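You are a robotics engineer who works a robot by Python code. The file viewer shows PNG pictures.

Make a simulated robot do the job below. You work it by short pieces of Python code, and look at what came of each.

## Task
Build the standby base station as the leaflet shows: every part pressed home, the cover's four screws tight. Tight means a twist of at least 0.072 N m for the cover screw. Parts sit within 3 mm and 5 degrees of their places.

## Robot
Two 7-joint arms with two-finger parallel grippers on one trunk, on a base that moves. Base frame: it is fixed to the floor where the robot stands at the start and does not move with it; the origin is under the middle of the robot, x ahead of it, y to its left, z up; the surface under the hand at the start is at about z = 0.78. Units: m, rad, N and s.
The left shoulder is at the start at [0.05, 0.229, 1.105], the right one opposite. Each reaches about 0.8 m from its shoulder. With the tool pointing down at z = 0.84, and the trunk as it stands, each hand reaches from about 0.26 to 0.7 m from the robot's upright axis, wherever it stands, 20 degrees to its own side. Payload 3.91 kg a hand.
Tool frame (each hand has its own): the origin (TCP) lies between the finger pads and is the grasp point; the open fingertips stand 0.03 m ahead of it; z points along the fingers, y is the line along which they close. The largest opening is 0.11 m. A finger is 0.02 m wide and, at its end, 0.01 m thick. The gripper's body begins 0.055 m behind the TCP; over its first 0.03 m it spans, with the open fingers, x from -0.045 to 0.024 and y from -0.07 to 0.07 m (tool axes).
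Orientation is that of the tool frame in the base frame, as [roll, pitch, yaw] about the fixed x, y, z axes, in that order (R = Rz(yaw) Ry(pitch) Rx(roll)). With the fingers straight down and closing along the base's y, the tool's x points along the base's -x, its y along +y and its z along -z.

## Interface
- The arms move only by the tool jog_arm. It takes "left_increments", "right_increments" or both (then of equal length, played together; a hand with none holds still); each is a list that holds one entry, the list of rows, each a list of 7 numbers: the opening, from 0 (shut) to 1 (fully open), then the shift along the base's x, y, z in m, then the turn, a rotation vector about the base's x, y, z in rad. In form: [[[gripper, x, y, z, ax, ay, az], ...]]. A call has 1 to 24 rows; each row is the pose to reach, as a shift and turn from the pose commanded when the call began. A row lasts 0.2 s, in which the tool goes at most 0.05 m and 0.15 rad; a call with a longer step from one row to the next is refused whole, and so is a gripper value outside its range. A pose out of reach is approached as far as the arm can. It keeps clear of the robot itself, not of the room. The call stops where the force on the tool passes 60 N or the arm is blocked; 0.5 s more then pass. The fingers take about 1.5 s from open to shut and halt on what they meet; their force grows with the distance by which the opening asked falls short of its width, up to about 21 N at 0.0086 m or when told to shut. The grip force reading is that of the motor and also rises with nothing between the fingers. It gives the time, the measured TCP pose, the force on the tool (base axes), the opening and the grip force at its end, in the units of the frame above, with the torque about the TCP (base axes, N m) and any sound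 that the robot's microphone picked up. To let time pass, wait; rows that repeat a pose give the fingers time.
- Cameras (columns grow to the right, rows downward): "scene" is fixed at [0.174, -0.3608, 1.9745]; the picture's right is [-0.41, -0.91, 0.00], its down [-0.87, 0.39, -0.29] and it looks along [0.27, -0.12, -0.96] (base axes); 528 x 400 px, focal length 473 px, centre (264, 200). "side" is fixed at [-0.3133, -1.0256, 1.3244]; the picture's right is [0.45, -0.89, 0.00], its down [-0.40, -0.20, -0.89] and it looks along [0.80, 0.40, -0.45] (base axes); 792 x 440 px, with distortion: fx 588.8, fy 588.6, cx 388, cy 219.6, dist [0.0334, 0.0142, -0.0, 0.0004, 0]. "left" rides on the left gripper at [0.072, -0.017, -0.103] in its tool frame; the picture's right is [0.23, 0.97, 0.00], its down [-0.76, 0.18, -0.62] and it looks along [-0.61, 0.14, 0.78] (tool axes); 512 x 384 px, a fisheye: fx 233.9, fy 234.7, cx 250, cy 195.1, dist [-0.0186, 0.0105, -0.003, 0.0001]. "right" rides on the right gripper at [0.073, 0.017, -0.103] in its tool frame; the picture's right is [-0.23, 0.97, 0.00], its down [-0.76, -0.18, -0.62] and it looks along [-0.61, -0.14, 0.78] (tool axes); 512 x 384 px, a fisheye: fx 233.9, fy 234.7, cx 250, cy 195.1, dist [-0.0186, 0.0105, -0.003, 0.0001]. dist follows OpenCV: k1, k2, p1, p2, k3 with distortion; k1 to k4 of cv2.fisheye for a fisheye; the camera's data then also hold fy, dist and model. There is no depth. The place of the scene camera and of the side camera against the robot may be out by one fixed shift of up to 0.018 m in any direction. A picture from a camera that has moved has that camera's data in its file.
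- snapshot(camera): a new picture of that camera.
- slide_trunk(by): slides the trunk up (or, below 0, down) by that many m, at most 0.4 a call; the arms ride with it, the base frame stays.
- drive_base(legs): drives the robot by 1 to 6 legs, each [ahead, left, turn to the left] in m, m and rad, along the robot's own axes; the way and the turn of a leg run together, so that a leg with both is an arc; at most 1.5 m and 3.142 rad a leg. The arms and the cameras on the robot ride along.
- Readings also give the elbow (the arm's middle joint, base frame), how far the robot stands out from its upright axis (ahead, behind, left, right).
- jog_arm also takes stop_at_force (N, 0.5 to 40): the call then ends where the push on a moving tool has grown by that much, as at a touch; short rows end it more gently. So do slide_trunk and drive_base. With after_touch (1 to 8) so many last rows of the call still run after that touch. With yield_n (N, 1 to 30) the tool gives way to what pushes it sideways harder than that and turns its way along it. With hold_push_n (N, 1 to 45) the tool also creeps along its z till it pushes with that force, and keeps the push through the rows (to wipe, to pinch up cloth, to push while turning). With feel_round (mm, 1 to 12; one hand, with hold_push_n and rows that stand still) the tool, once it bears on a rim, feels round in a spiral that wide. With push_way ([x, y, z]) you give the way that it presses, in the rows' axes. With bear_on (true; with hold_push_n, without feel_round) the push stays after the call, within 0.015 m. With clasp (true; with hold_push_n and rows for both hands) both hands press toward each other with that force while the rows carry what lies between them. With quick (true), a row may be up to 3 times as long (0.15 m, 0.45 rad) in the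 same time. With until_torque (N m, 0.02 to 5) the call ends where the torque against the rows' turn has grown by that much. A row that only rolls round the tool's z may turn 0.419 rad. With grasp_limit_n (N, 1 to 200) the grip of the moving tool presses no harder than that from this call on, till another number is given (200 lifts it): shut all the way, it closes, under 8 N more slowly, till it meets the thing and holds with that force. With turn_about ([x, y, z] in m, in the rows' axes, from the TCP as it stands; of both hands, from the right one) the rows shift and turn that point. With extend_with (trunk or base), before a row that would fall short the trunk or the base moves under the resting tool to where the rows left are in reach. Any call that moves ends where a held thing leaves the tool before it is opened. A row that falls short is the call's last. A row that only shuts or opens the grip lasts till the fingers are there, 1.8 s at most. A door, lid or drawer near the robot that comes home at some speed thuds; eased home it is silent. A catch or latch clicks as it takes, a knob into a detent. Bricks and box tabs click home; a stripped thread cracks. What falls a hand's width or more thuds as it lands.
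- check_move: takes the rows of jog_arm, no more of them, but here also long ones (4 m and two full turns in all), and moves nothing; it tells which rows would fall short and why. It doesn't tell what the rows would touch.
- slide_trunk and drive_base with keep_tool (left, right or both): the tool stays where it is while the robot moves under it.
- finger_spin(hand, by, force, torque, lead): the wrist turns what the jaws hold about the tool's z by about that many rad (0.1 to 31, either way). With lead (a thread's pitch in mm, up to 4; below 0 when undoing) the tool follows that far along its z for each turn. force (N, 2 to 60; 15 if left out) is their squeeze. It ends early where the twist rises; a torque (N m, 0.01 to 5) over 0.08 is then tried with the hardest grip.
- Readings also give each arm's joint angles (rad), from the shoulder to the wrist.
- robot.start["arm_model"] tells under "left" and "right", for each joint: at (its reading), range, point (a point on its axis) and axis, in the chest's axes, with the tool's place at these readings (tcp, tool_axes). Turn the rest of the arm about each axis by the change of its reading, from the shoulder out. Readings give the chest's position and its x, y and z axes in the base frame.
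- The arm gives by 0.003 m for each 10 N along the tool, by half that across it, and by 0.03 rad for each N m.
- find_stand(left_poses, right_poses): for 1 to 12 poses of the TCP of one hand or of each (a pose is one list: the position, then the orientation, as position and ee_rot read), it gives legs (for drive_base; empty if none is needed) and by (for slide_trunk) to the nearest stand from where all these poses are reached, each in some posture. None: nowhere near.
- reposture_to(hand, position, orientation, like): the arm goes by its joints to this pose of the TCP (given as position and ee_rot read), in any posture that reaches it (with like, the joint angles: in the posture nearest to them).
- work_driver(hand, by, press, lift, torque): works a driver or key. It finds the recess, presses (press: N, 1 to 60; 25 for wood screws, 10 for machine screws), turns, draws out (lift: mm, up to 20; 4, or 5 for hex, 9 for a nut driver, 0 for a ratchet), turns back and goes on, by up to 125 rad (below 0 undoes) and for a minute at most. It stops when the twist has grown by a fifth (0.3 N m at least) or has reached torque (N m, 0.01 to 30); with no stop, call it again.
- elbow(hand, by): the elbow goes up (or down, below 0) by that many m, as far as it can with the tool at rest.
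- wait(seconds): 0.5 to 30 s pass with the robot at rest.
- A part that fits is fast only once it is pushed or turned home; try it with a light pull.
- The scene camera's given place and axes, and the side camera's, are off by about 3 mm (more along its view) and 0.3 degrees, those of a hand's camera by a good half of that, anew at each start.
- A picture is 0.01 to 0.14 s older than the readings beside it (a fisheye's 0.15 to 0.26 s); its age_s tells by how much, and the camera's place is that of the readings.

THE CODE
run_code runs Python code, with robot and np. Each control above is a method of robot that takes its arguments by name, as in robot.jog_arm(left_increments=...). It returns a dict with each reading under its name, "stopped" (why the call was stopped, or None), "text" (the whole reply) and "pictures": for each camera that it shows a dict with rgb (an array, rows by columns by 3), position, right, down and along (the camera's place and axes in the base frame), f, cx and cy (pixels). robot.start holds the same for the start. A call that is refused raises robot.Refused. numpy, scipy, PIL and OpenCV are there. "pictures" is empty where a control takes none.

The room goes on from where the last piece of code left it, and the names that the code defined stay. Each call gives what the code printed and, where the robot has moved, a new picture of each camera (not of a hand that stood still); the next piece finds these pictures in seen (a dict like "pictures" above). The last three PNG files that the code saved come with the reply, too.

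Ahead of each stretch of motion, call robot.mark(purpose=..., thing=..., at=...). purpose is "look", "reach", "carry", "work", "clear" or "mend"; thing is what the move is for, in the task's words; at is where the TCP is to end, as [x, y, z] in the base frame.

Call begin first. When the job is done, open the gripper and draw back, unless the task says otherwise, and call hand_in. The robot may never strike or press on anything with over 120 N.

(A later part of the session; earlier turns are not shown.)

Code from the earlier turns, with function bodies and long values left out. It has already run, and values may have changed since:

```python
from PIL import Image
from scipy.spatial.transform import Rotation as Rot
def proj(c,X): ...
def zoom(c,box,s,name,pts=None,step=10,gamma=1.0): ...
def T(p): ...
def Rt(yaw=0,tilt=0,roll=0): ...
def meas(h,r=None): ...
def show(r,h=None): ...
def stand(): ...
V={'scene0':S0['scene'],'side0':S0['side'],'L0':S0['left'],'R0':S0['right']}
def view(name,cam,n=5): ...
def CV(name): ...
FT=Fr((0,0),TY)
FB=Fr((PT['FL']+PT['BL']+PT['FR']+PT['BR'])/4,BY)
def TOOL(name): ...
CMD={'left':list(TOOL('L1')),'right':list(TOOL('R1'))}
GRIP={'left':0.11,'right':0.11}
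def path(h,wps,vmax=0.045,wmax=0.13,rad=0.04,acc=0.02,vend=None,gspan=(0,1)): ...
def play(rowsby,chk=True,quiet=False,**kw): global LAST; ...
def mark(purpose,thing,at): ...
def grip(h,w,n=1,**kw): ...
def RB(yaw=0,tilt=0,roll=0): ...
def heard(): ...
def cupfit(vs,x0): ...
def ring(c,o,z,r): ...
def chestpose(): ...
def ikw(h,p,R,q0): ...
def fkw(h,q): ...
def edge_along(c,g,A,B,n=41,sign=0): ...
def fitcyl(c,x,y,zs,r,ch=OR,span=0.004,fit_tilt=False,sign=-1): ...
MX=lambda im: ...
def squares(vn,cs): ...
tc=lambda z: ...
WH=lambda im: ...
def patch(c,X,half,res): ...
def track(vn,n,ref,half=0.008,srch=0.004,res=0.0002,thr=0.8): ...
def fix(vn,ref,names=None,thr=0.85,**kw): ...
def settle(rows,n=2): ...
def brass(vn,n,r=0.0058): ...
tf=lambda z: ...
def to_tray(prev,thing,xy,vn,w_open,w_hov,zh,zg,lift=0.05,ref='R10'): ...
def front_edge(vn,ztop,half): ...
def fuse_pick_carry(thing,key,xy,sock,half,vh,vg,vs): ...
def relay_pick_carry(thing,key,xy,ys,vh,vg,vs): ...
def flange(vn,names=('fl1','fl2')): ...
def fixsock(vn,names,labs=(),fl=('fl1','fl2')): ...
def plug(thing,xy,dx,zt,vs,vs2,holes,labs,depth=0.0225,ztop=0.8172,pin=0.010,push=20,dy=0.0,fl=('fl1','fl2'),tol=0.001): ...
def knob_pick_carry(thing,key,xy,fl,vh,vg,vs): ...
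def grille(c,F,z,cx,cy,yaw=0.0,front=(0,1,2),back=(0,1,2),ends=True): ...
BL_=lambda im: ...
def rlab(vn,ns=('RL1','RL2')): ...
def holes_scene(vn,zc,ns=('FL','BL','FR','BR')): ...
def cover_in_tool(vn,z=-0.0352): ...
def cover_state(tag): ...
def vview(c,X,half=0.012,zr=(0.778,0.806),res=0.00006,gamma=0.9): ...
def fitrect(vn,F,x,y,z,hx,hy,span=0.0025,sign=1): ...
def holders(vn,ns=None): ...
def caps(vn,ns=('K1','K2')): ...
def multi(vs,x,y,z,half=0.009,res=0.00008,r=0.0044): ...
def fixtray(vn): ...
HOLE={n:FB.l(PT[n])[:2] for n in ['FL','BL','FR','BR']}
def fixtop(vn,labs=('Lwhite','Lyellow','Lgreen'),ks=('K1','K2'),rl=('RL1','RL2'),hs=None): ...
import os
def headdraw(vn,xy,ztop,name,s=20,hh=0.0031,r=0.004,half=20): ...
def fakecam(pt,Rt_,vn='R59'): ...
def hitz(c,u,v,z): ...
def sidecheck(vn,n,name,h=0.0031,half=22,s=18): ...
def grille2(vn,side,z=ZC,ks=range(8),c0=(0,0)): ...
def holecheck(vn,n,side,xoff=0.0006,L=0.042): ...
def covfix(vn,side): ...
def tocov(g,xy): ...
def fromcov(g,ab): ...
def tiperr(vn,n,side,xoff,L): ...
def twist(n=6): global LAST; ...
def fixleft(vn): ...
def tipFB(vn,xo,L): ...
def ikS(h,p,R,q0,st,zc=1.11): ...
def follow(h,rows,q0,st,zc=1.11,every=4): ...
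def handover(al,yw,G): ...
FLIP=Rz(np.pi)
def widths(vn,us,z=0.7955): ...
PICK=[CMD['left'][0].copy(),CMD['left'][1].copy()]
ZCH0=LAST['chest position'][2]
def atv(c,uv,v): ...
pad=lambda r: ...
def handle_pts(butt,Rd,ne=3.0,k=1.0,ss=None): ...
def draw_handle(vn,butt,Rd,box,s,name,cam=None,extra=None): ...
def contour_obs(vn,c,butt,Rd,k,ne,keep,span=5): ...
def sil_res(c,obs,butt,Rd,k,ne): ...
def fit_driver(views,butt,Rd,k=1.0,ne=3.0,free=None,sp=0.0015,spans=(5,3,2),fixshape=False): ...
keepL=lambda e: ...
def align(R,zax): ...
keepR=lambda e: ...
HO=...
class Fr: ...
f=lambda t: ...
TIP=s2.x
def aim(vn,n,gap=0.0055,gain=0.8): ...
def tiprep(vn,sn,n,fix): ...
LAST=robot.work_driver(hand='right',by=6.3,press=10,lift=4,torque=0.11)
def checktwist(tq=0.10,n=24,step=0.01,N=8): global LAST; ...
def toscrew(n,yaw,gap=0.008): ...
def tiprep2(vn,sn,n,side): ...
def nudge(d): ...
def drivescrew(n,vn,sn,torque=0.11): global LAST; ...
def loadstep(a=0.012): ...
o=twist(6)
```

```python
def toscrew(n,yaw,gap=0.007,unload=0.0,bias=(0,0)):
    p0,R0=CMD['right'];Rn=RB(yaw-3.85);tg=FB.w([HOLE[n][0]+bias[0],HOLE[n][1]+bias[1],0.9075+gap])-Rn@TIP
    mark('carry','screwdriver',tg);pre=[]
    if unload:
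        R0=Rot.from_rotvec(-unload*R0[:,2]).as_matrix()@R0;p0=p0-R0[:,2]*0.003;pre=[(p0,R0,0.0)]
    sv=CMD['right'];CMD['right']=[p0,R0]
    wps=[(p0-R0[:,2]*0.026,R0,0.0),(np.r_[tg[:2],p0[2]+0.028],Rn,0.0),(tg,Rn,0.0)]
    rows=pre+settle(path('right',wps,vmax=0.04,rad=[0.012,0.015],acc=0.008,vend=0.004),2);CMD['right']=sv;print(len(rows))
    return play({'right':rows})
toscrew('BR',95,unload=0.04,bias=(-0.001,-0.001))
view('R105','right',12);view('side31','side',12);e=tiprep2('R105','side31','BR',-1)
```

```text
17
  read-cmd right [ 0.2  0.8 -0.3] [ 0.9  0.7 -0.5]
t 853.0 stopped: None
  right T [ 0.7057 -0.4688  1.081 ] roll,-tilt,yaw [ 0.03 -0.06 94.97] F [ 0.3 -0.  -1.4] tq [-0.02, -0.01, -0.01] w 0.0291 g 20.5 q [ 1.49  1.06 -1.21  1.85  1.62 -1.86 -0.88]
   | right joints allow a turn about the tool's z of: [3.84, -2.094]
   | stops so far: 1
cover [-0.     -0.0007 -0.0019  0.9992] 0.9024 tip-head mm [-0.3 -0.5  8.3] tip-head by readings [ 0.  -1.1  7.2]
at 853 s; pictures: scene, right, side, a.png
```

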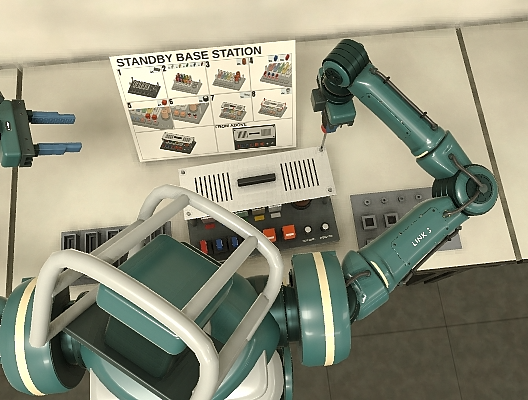

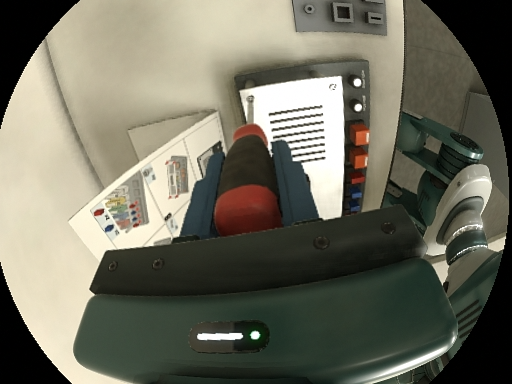

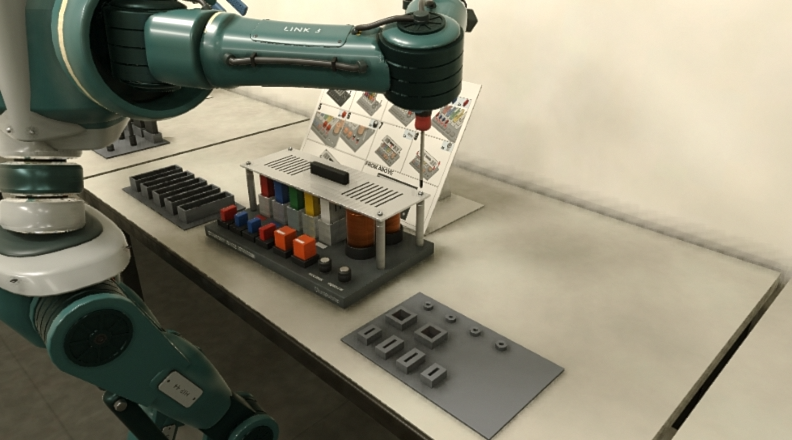

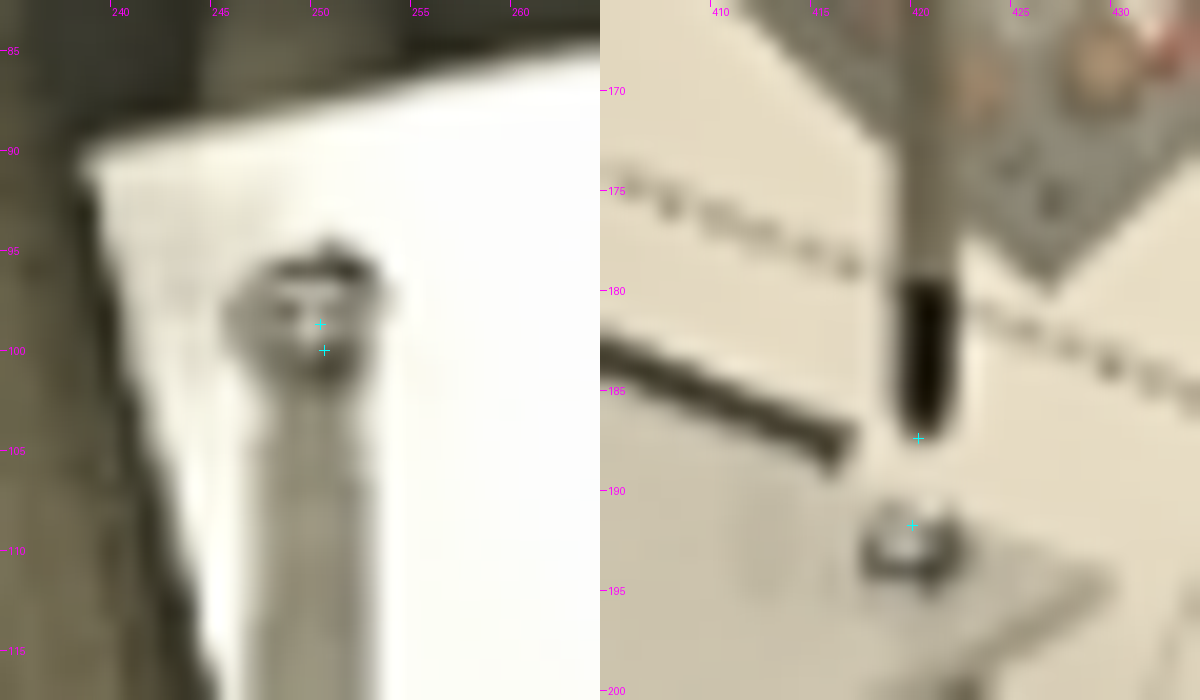

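```python
drivescrew('BR','R106','side32')
```

```text
t 872.4 stopped: the twist has grown
  right T [ 0.7031 -0.4703  1.0714] roll,-tilt,yaw [-0.72 -0.86 54.63] F [ 0.1  0.3 -1.2] tq [0.0, 0.0, -0.01] w 0.0291 g 20.8 q [ 1.44  1.08 -1.17  1.88  1.58 -1.84 -0.18]
   | stops so far: 1
   | turned: 0.07
   | stopped: the twist has grown
tip-head [ 0.2 -0.4 -2.5]
at 872 s; pictures: scene, right, side, a.png
```

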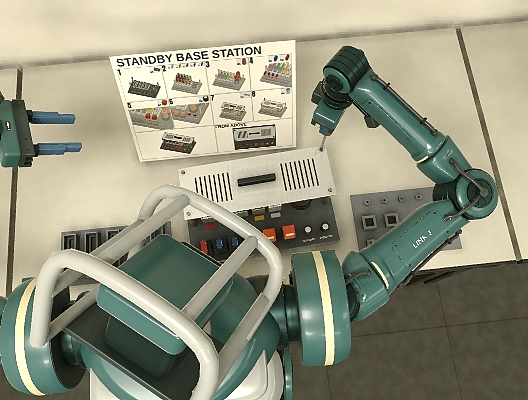

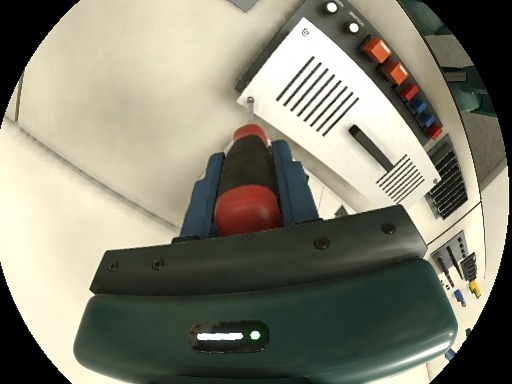

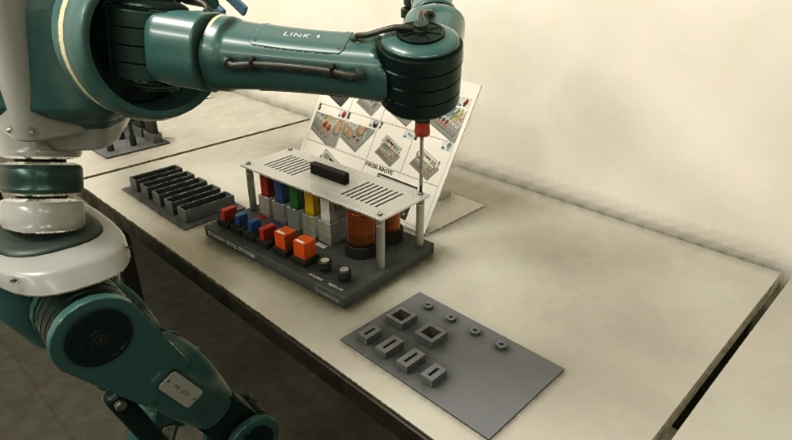

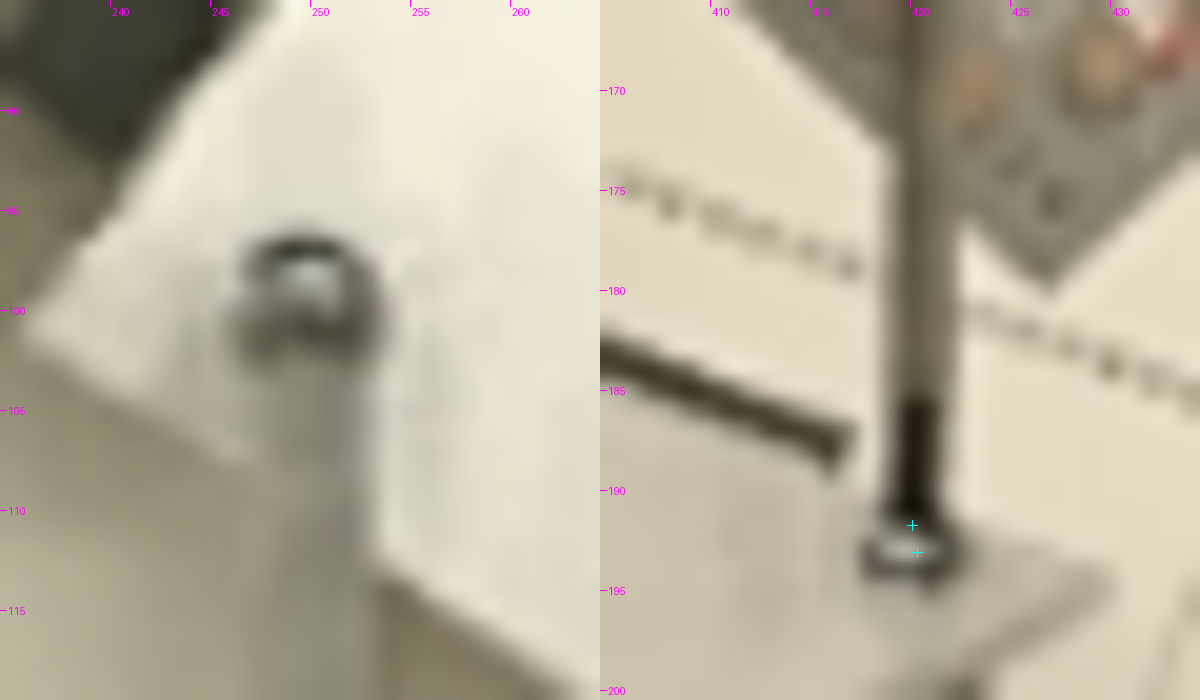

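```python
checktwist()
ok='torque grew' in str(LAST['stopped']);print(ok,heard())
if ok:
    toscrew('BL',110,unload=0.02,bias=(-0.001,-0.001))
    view('R107','right',12);view('side33','side',12);e=tiprep2('R107','side33','BL',1)
```

```text
t 877.2 stopped: stopped in row 16 (right hand): the torque grew by the amount asked; the commanded pose is now the measured one
  right T [ 0.7047 -0.4698  1.0709] roll,-tilt,yaw [-0.44 -0.57 47.76] F [-0.5  0.4 -0.4] tq [0.05, 0.07, 0.05] w 0.0291 g 21.1 q [ 1.43  1.07 -1.17  1.87  1.58 -1.85 -0.05]
   | right joints allow a turn about the tool's z of: [2.967, -2.793]
   | stops so far: 1
   | stopped in row 16 (right hand): the torque grew by the amount asked; the commanded pose is now the measured one
turned [ 0.001  0.007 -0.12 ] tq [0.05, 0.07, 0.05] F [-0.4, 0.5, -0.4]
True []
20
  read-cmd right [-0.3  0.2  0.3] [ 0.1  2.8 -6.3]
t 881.3 stopped: None
  right T [ 0.682  -0.1347  1.0816] roll,-tilt,yaw [  0.15  -0.06 109.64] F [0.1 0.3 0.1] tq [0.01, 0.01, 0.03] w 0.0291 g 21.0 q [ 1.64  0.16 -1.41  1.61  1.65 -1.74 -0.46]
   | right joints allow a turn about the tool's z of: [3.491, -2.443]
   | stops so far: 1
cover [-0.0017 -0.001  -0.0018  0.9998] 0.9027 tip-head mm [ 1.3 -0.1  8.1] tip-head by readings [-0.1 -1.1  7.3]
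at 881 s; pictures: scene, right, side, a.png
```

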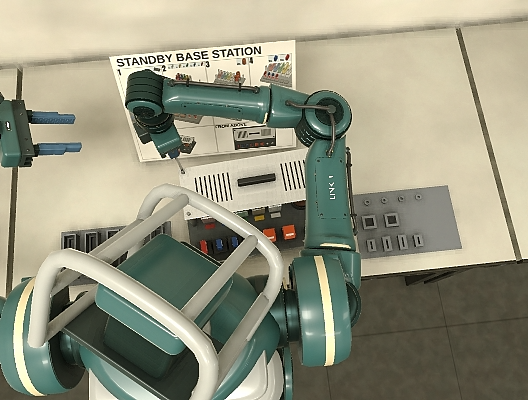

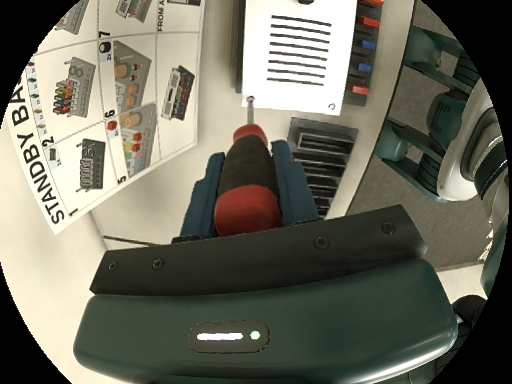

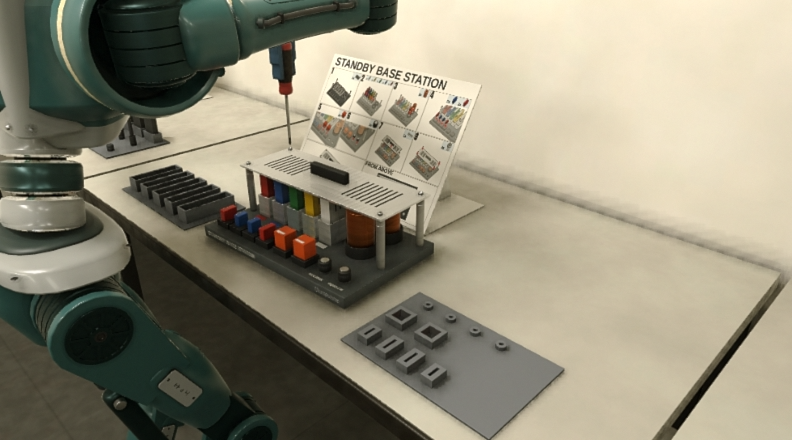

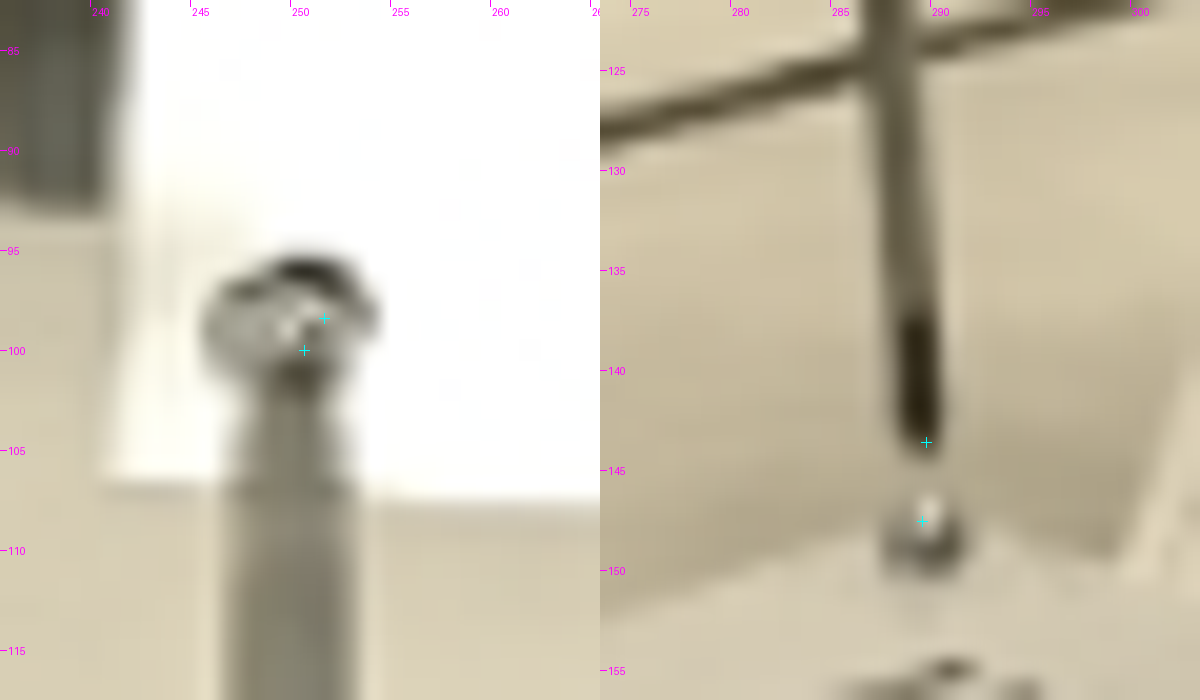

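```python
drivescrew('BL','R108','side34')
if 'twist has grown' in str(LAST['stopped']):
    checktwist();print(heard())
```

```text
t 902.5 stopped: the twist has grown
  right T [ 0.6812 -0.1367  1.071 ] roll,-tilt,yaw [-0.21 -0.92 38.99] F [ 0.4  0.3 -0.3] tq [0.0, 0.0, 0.02] w 0.0291 g 21.2 q [ 1.6   0.17 -1.4   1.64  1.6  -1.74  0.78]
   | stops so far: 1
   | turned: 0.07
   | stopped: the twist has grown
tip-head [ 0.1  0.5 -2.9]
t 905.9 stopped: stopped in row 13 (right hand): the torque grew by the amount asked; the commanded pose is now the measured one
  right T [ 0.6816 -0.1367  1.071 ] roll,-tilt,yaw [-0.03 -0.74 34.24] F [-0.4 -0.4 -0.2] tq [0.0, 0.03, 0.05] w 0.0291 g 21.1 q [ 1.6   0.17 -1.4   1.64  1.6  -1.74  0.87]
   | right joints allow a turn about the tool's z of: [2.094, -3.84]
   | stops so far: 1
   | stopped in row 13 (right hand): the torque grew by the amount asked; the commanded pose is now the measured one
turned [ 0.002  0.004 -0.083] tq [0.0, 0.03, 0.05] F [-0.5, -0.3, -0.2]
[]
at 906 s; pictures: scene, right, side, a.png
```

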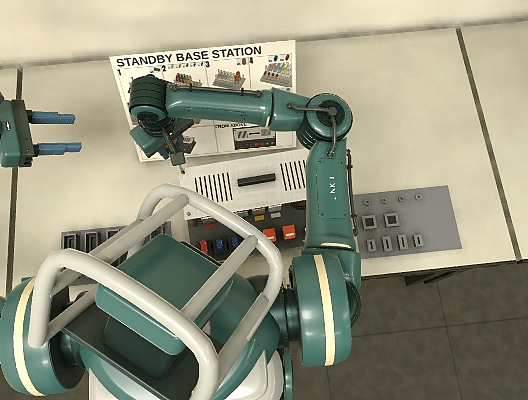

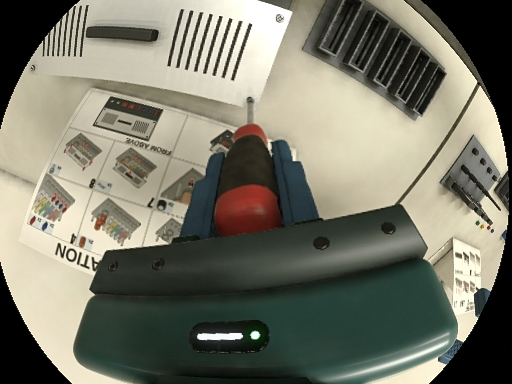

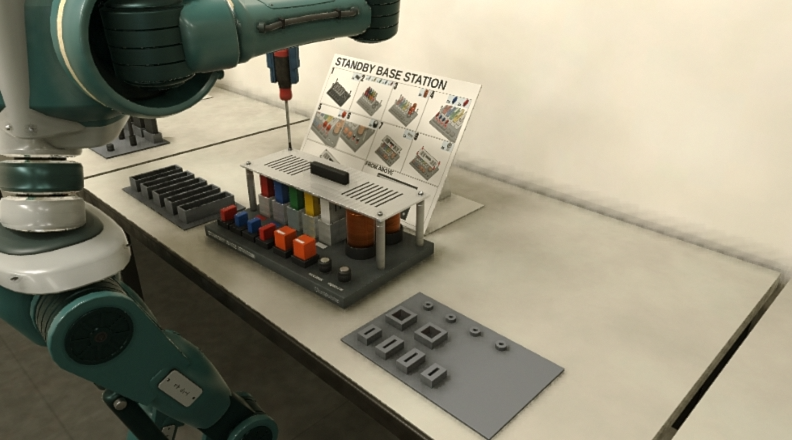

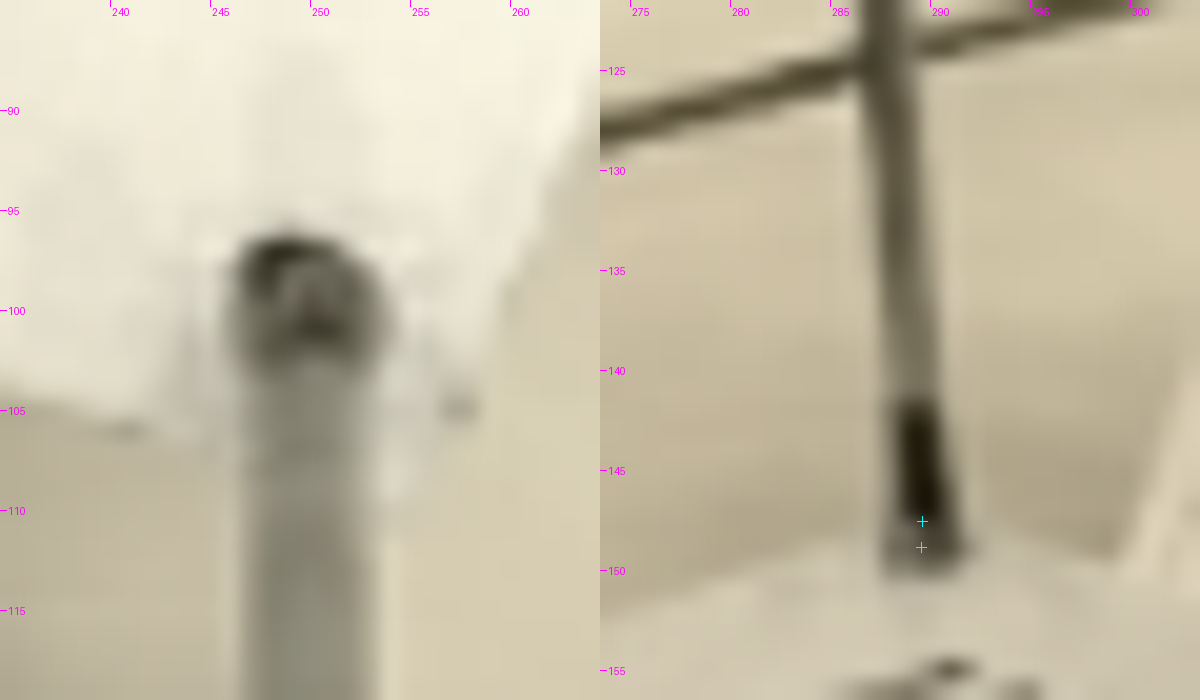

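```python
p0,R0=CMD['right']
mark('carry','screwdriver',HO['R'][0])
R1=Rot.from_rotvec(-0.02*R0[:,2]).as_matrix()@R0
rowsR=settle(path('right',[(p0+[0,0,0.035],R1,0.0),(HO['R'][0],HO['R'][1],0.0)],vmax=0.03,wmax=0.11,rad=0.015,acc=0.008,vend=0.008),2)
for p,R,w in rowsR[::2]: print(np.round(T(p),3),np.round(T(p+R@TIP),3))
play({'right':rowsR});show(LAST,'left')
view('L109','left',10);view('R109','right',8)
ims=[np.array(zoom(V[k],(170,0,340,240),3.5,'c.png',step=20)) for k in ['L98','L109']]
Image.fromarray(np.concatenate(ims,1)).save('a.png');os.remove('c.png')
for k,l in(('R98','L98'),('R109','L109')):
    pR,RRm=TOOL(k);pL,RLm=TOOL(l);print(np.round(RLm.T@(pR+RRm@[0,0,0.053]-pL),4),np.round(RLm.T@RRm[:,2],4))
```

```text
[ 0.682 -0.137  1.077] [ 0.681 -0.135  0.91 ]
[ 0.683 -0.133  1.105] [ 0.681 -0.128  0.938]
[ 0.688 -0.124  1.112] [ 0.673 -0.089  0.95 ]
[ 0.693 -0.113  1.118] [ 0.67  -0.047  0.967]
[ 0.699 -0.101  1.124] [ 0.669 -0.007  0.99 ]
[ 0.704 -0.09   1.13 ] [0.673 0.029 1.017]
[ 0.707 -0.084  1.133] [0.677 0.048 1.036]
[ 0.708 -0.082  1.134] [0.677 0.051 1.039]
  read-cmd right [ 1.1 -0.2 -0.2] [ 1.4 -0.9 -2.5]
t 909.1 stopped: None
  right T [ 0.7089 -0.0827  1.1338] roll,-tilt,yaw [54.81  0.06 11.88] F [-0.1  0.4 -1.1] tq [-0.04, -0.03, 0.0] w 0.0291 g 21.2 q [ 1.27  0.31 -1.02  1.61  1.81 -1.22  0.97]
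   | right joints allow a turn about the tool's z of: [2.094, -4.014]
   | the trunk leant on something, up to 56 N
   | hardest press of base, trunk or arm so far: 56 N
   | stops so far: 1
t 909.1 stopped: None
  left T [0.6806 0.0468 1.1682] roll,-tilt,yaw [  0.32  56.78 102.47] F [ 0.2 -0.2  1.1] tq [0.01, -0.04, -0.01] w 0.0497 g 0.0 q [ 1.22  1.34 -0.92  2.01 -0.86  1.12 -0.74]
   | right joints allow a turn about the tool's z of: [2.094, -4.014]
   | the trunk leant on something, up to 56 N
   | hardest press of base, trunk or arm so far: 56 N
   | stops so far: 1
[-0.0061 -0.0021  0.1094] [-0.9294  0.0001 -0.3691]
[-0.0051 -0.0006  0.1108] [-0.9294 -0.0049 -0.3691]
at 909 s; hardest press of base, trunk or arm so far: 56 N; pictures: scene, right, side, a.png
```

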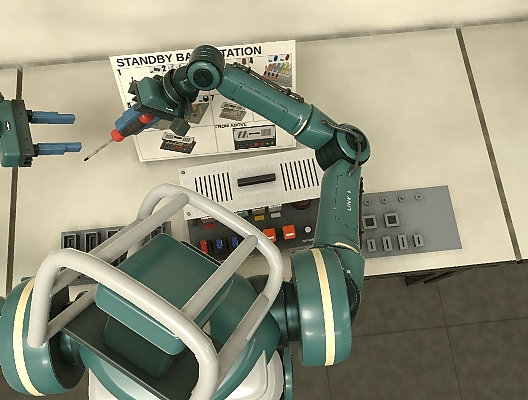

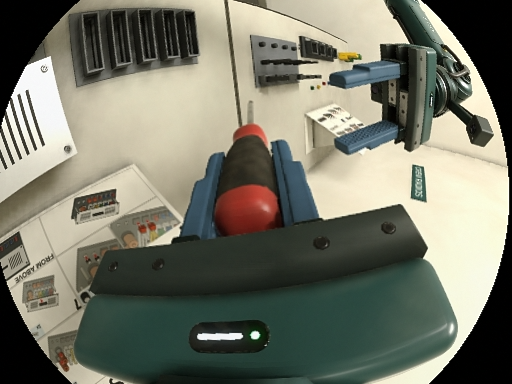

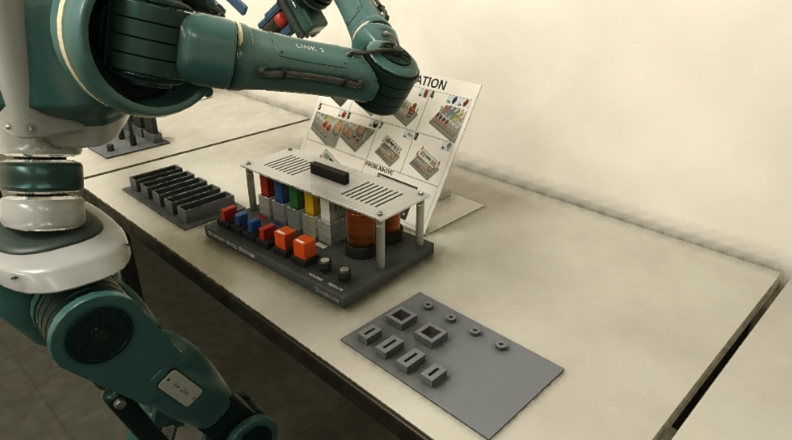

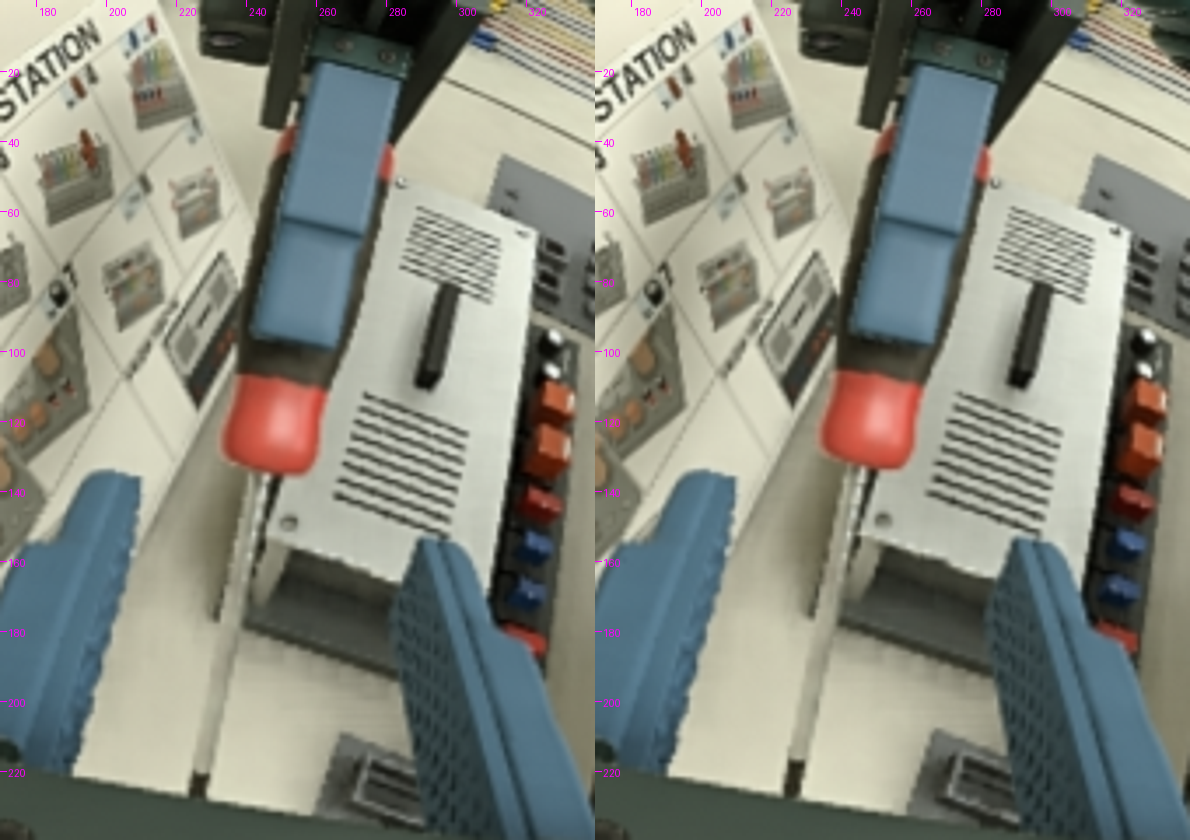

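```python
print(LAST['chest position'],LAST['trunk travel left (down, up)'],LAST['chest axes'],stand())
print('elbows',T(np.array(LAST['left_elbow'])),T(np.array(LAST['right_elbow'])))
for k in ['R93','R94','R99','R101','R102','R104','R105','R106','R107','R108','R109']:
    if k in V: print(k,V[k]['read']['chest position'],V[k]['read']['robot x, y, heading'])
view('side35','side',8)
ims=[np.array(zoom(V[k],(0,170,260,440),2.4,'c.png',step=20,gamma=0.7)) for k in ['side23','side35']]
Image.fromarray(np.concatenate(ims,1)).save('a.png');os.remove('c.png')
```

```text
[0.2074, -0.2412, 1.195] [-0.414, 0.089] [[0.9481, -0.3179, -0.0003], [0.3179, 0.9481, 0.0], [0.0003, -0.0001, 1.0]] (np.float64(0.275037880460974), np.float64(-0.16648706950251416), np.float64(-0.233656379137765))
elbows [0.41094 0.36273 1.1787 ] [ 0.61042 -0.47253  1.1161 ]
R94 [0.2077, -0.2418, 1.1895] [0.2098, -0.2437, -0.32]
R99 [0.207, -0.2409, 1.1889] [0.2098, -0.2437, -0.32]
R101 [0.2084, -0.2411, 1.1862] [0.2098, -0.2437, -0.32]
R102 [0.2082, -0.2409, 1.1881] [0.2098, -0.2437, -0.32]
R104 [0.2081, -0.2408, 1.1879] [0.2098, -0.2438, -0.32]
R105 [0.2084, -0.2416, 1.1916] [0.2098, -0.2437, -0.32]
R106 [0.2084, -0.2416, 1.1914] [0.2098, -0.2437, -0.32]
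R107 [0.2066, -0.2405, 1.1952] [0.2098, -0.2437, -0.32]
R108 [0.2064, -0.2405, 1.195] [0.2098, -0.2437, -0.32]
R109 [0.2074, -0.2412, 1.195] [0.2097, -0.2437, -0.32]
at 909 s; hardest press of base, trunk or arm so far: 56 N; pictures: a.png
```

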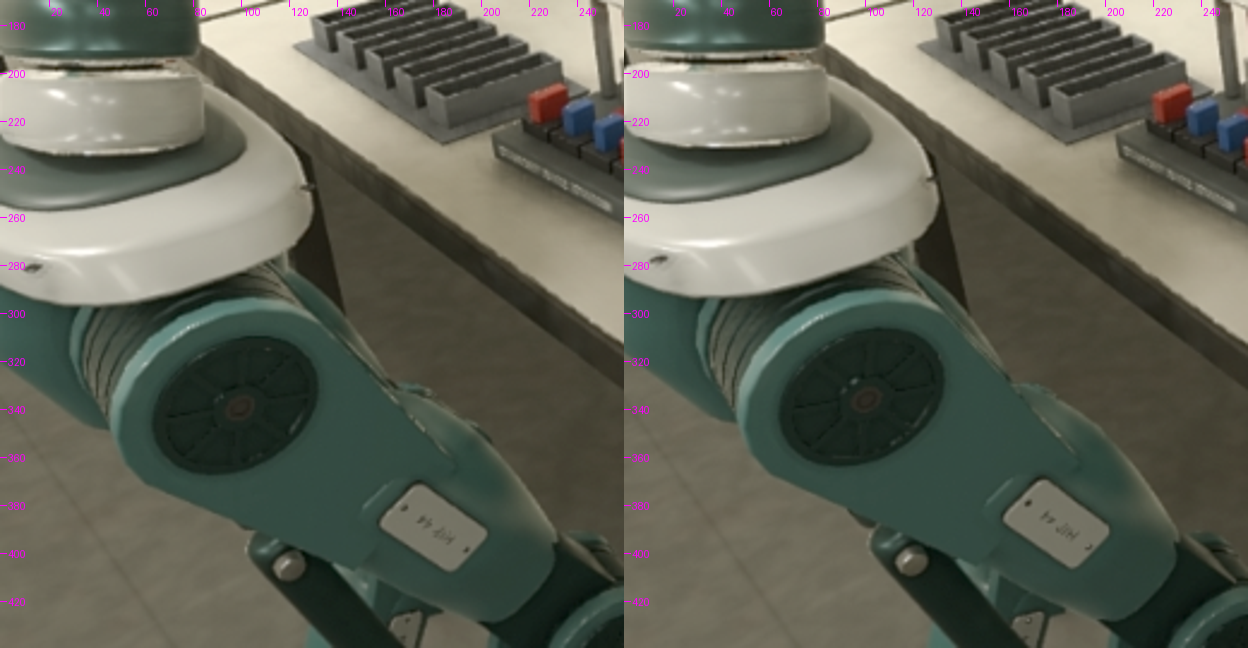

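```python
dz=ZCH0-LAST['chest position'][2];print(dz)
pr0=meas('right')[0]
mark('mend','trunk',pr0+[0,0,dz])
LAST=robot.slide_trunk(by=float(dz));show(LAST)
for h in CMD: CMD[h]=list(meas(h))
print(LAST['chest position'],'elbows',T(np.array(LAST['left_elbow'])),T(np.array(LAST['right_elbow'])))
view('L110','left',10);view('R110','right',8)
ims=[np.array(zoom(V[k],(170,0,340,240),3.5,'c.png',step=20)) for k in ['L98','L110']]
Image.fromarray(np.concatenate(ims,1)).save('a.png');os.remove('c.png')
```

```text
-0.08730000000000016
t 910.8 stopped: None
  left T [0.6809 0.0471 1.0815] roll,-tilt,yaw [  0.26  56.95 102.19] F [0.1 0.  0.6] tq [-0.03, -0.03, 0.01] w 0.0497 g 0.0 q [ 1.22  1.34 -0.91  2.01 -0.86  1.12 -0.74]
  right T [ 0.7067 -0.0825  1.047 ] roll,-tilt,yaw [54.81 -0.06 11.88] F [-0.2 -0.4 -0.8] tq [-0.06, -0.02, -0.03] w 0.0291 g 20.9 q [ 1.28  0.31 -1.02  1.62  1.82 -1.22  0.97]
   | the trunk leant on something, up to 62 N
   | hardest press of base, trunk or arm so far: 61 N
   | stops so far: 1
[0.2082, -0.2429, 1.1074] elbows [0.41164 0.36285 1.0914 ] [ 0.61091 -0.47595  1.0316 ]
at 911 s; hardest press of base, trunk or arm so far: 61 N; pictures: scene, right, left, side, a.png
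```

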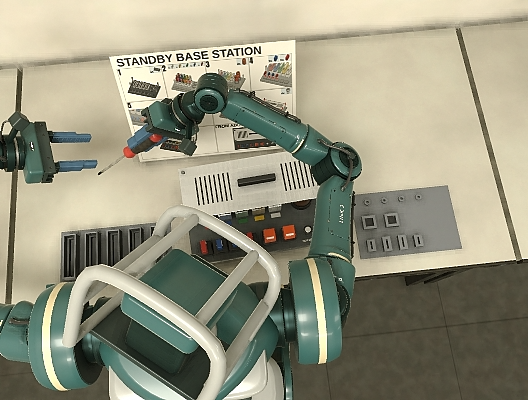

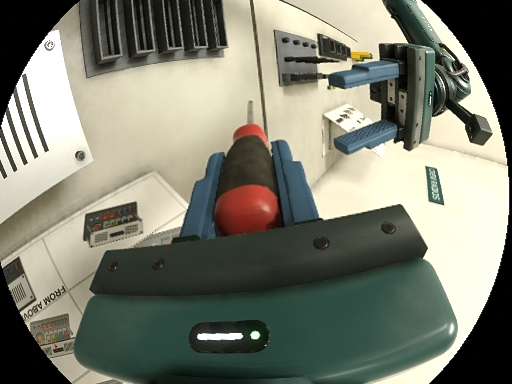

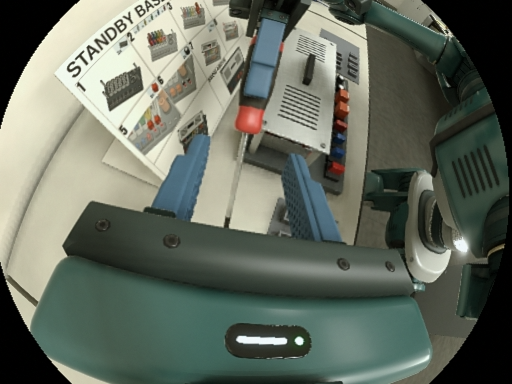

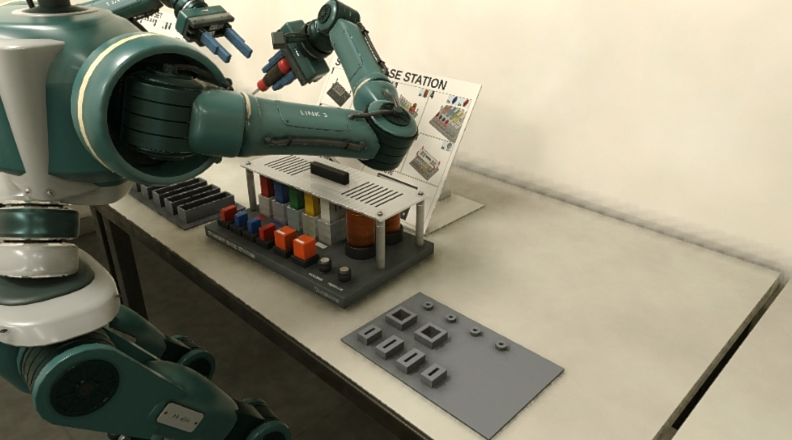

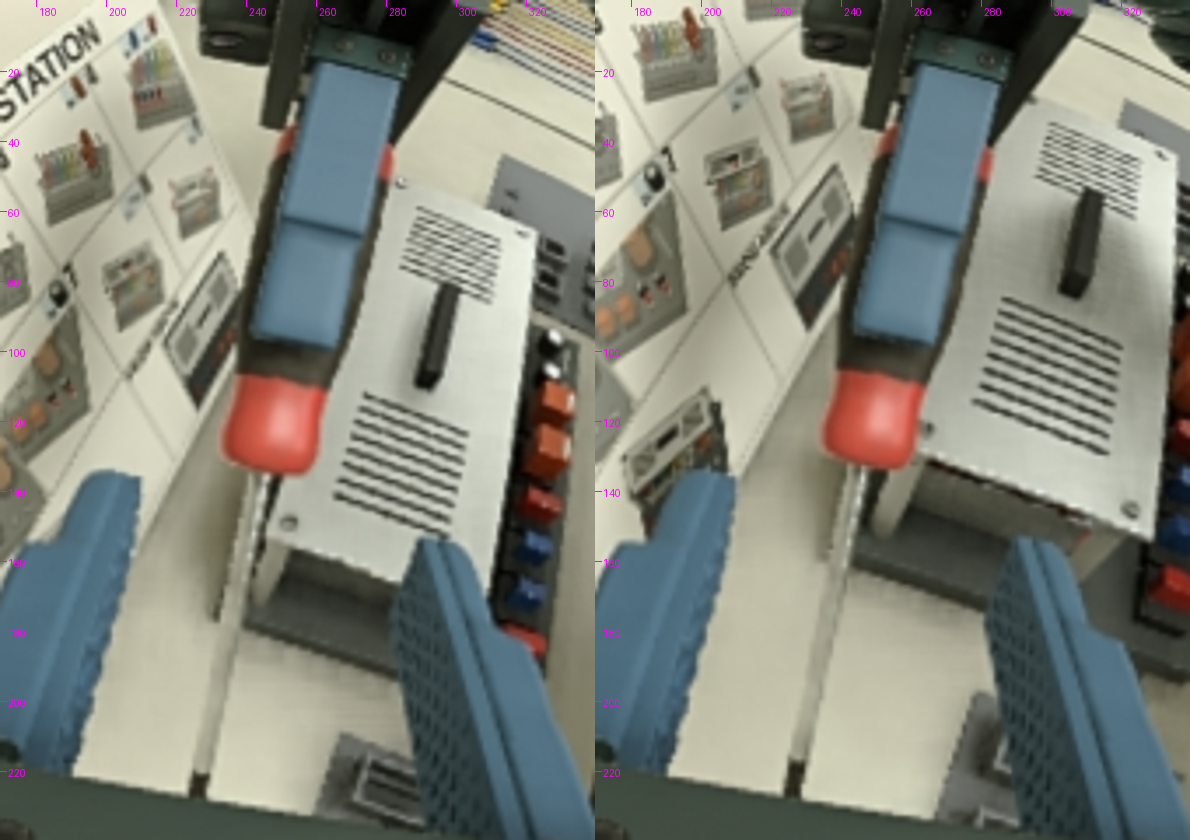

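```python
pl,Rl=CMD['left'];tg=pl+Rl@np.array([0.0011,0.0008,0.0855])
mark('reach','screwdriver',tg)
rows=settle(path('left',[(tg,Rl,0.042)],vmax=0.03,acc=0.01,vend=0.005),2)
play({'left':rows})
view('L111','left',8)
ims=[np.array(zoom(V[k],(190,0,330,240),3.6,'c.png',step=20)) for k in ['L97','L111']]
Image.fromarray(np.concatenate(ims,1)).save('a.png');os.remove('c.png')
print(T(np.array(LAST['right_elbow'])))
```

```text
read-cmd left [-0.3 -0.5  0.4] [1.6 2.  2.5]
t 912.7 stopped: None
  left T [ 0.6946 -0.0243  1.0362] roll,-tilt,yaw [  0.44  56.84 102.47] F [ 0.7  0.2 -0.5] tq [-0.02, 0.03, 0.01] w 0.0428 g 0.0 q [ 1.18  1.16 -1.    2.07 -1.1   0.96 -0.59]
   | left joints allow a turn about the tool's z of: [2.443, -3.665]
   | hardest press of base, trunk or arm so far: 61 N
   | stops so far: 1
[ 0.61091 -0.47595  1.0316 ]
at 913 s; hardest press of base, trunk or arm so far: 61 N; pictures: scene, left, side, a.png
```

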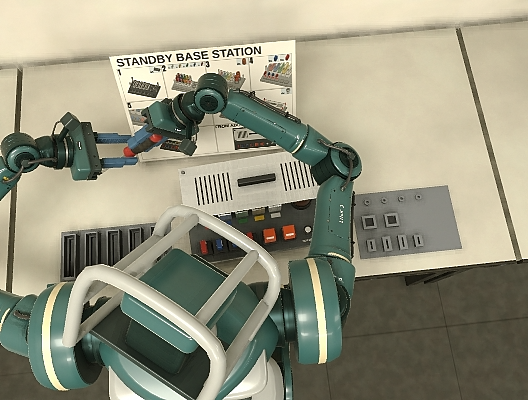

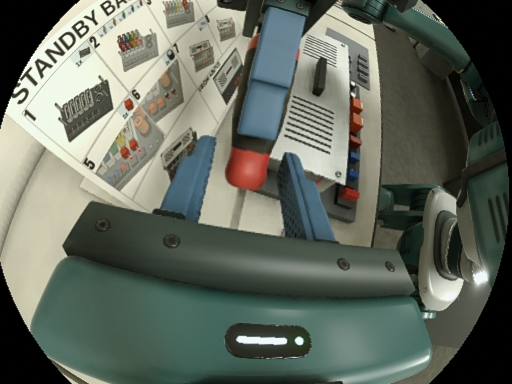

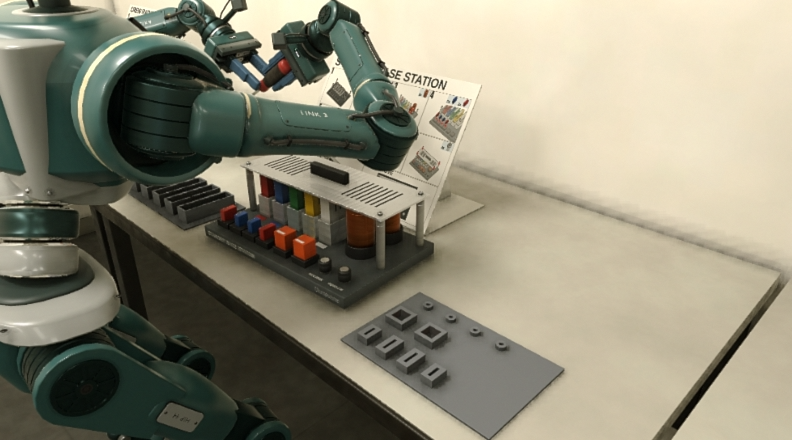

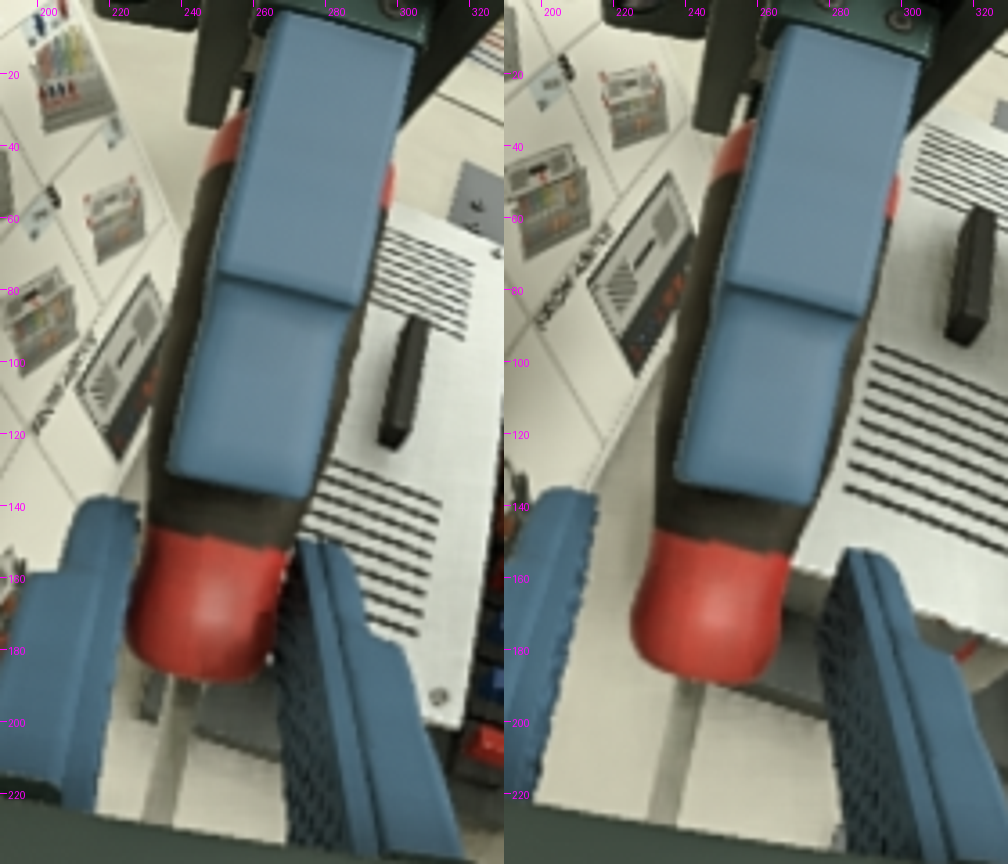

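```python
grip('left',0.0,2,quiet=True);print(LAST['left_gripper_width'],LAST['left_grasp_force'],LAST['left_force'])
assert 0.022<LAST['left_gripper_width']<0.031
pr,Rr=CMD['right'];tgR=pr-0.095*Rr[:,2]
mark('clear','screwdriver',tgR)
rows=[(pr,Rr,0.048),(pr,Rr,0.048)];GRIP['right']=0.048
rows+=path('right',[(tgR,Rr,0.05)],vmax=0.03,acc=0.01)
play({'right':rows},quiet=True);show(LAST);print(T(np.array(LAST['right_elbow'])))
view('L112','left',8)
rowsL=path('left',[(FT.w([0.80,0.15,1.02]),Rt(-25,38)@FLIP,0),(PICK[0]+[-0.01,0.005,0.09],PICK[1],0),(PICK[0]+[0,0,0.012],PICK[1],0)],rad=[0.07,0.04],acc=0.012,vend=0.005);print(len(rowsL))
def leafdist(q):
    a=np.array([0.768,0.785]);b=np.array([0.92,1.045]);x=np.array([q[0],q[2]]);t=np.clip((x-a)@(b-a)/((b-a)@(b-a)),0,1)
    return np.hypot(np.linalg.norm(x-a-t*(b-a)),max(0,q[1]+0.01))
for p,R,w in rowsL[::2]:
    bt=p+R@[0.0794,0,0.0548];ax=R@[-0.929,0,-0.37];print(np.round(T(p),3),'butt',np.round(T(bt),3),'tip',np.round(T(bt+0.205*ax),3),'leaf %.3f'%min(leafdist(T(bt+s*ax)) for s in np.linspace(0,0.2,11)),'cam %.3f'%leafdist(T(p+R@[0.072,-0.017,-0.103])))
ims=[np.array(zoom(V[k],(190,0,330,240),3.6,'c.png',step=20)) for k in ['L92','L112']]
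Image.fromarray(np.concatenate(ims,1)).save('a.png');os.remove('c.png')
```

```text
0.0265 21.1 [-2.5, 0.1, 0.1]
t 916.5 stopped: None
  left T [ 0.6947 -0.0243  1.0362] roll,-tilt,yaw [  0.44  56.72 102.36] F [ 0.2 -0.2 -0.1] tq [0.03, -0.01, 0.01] w 0.0265 g 20.9 q [ 1.18  1.16 -1.    2.07 -1.1   0.96 -0.59]
  right T [ 0.7226 -0.1575  1.1022] roll,-tilt,yaw [54.81 -0.11 11.82] F [-0.1  0.6  1. ] tq [-0.01, 0.03, -0.02] w 0.0502 g 0.1 q [ 1.34  0.45 -0.9   1.6   1.96 -1.38  0.93]
   | right joints allow a turn about the tool's z of: [2.618, -4.014]
   | hardest press of base, trunk or arm so far: 61 N
   | stops so far: 1
[ 0.60294 -0.51369  1.0556 ]
20
[ 0.697 -0.02   1.035] butt [ 0.718 -0.107  1.071] tip [0.679 0.057 0.954] leaf 0.171 cam 0.244
[0.713 0.006 1.033] butt [ 0.746 -0.079  1.065] tip [0.682 0.082 0.956] leaf 0.160 cam 0.237
[0.739 0.05  1.029] butt [ 0.793 -0.027  1.053] tip [0.687 0.121 0.959] leaf 0.114 cam 0.230
[0.767 0.095 1.025] butt [0.838 0.032 1.04 ] tip [0.695 0.156 0.963] leaf 0.080 cam 0.228
[0.797 0.13  1.014] butt [0.882 0.085 1.022] tip [0.709 0.176 0.961] leaf 0.097 cam 0.222
[0.852 0.151 0.979] butt [0.945 0.127 0.977] tip [0.751 0.177 0.935] leaf 0.147 cam 0.197
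[0.912 0.152 0.932] butt [1.007 0.148 0.922] tip [0.804 0.156 0.898] leaf 0.165 cam 0.180
[0.948 0.152 0.89 ] butt [1.042 0.161 0.874] tip [0.838 0.143 0.862] leaf 0.155 cam 0.190
[0.957 0.152 0.85 ] butt [1.051 0.16  0.834] tip [0.848 0.142 0.822] leaf 0.162 cam 0.199
[0.96  0.151 0.828] butt [1.054 0.159 0.812] tip [0.851 0.142 0.801] leaf 0.166 cam 0.205
at 917 s; hardest press of base, trunk or arm so far: 61 N; pictures: scene, right, left, side, a.png
```

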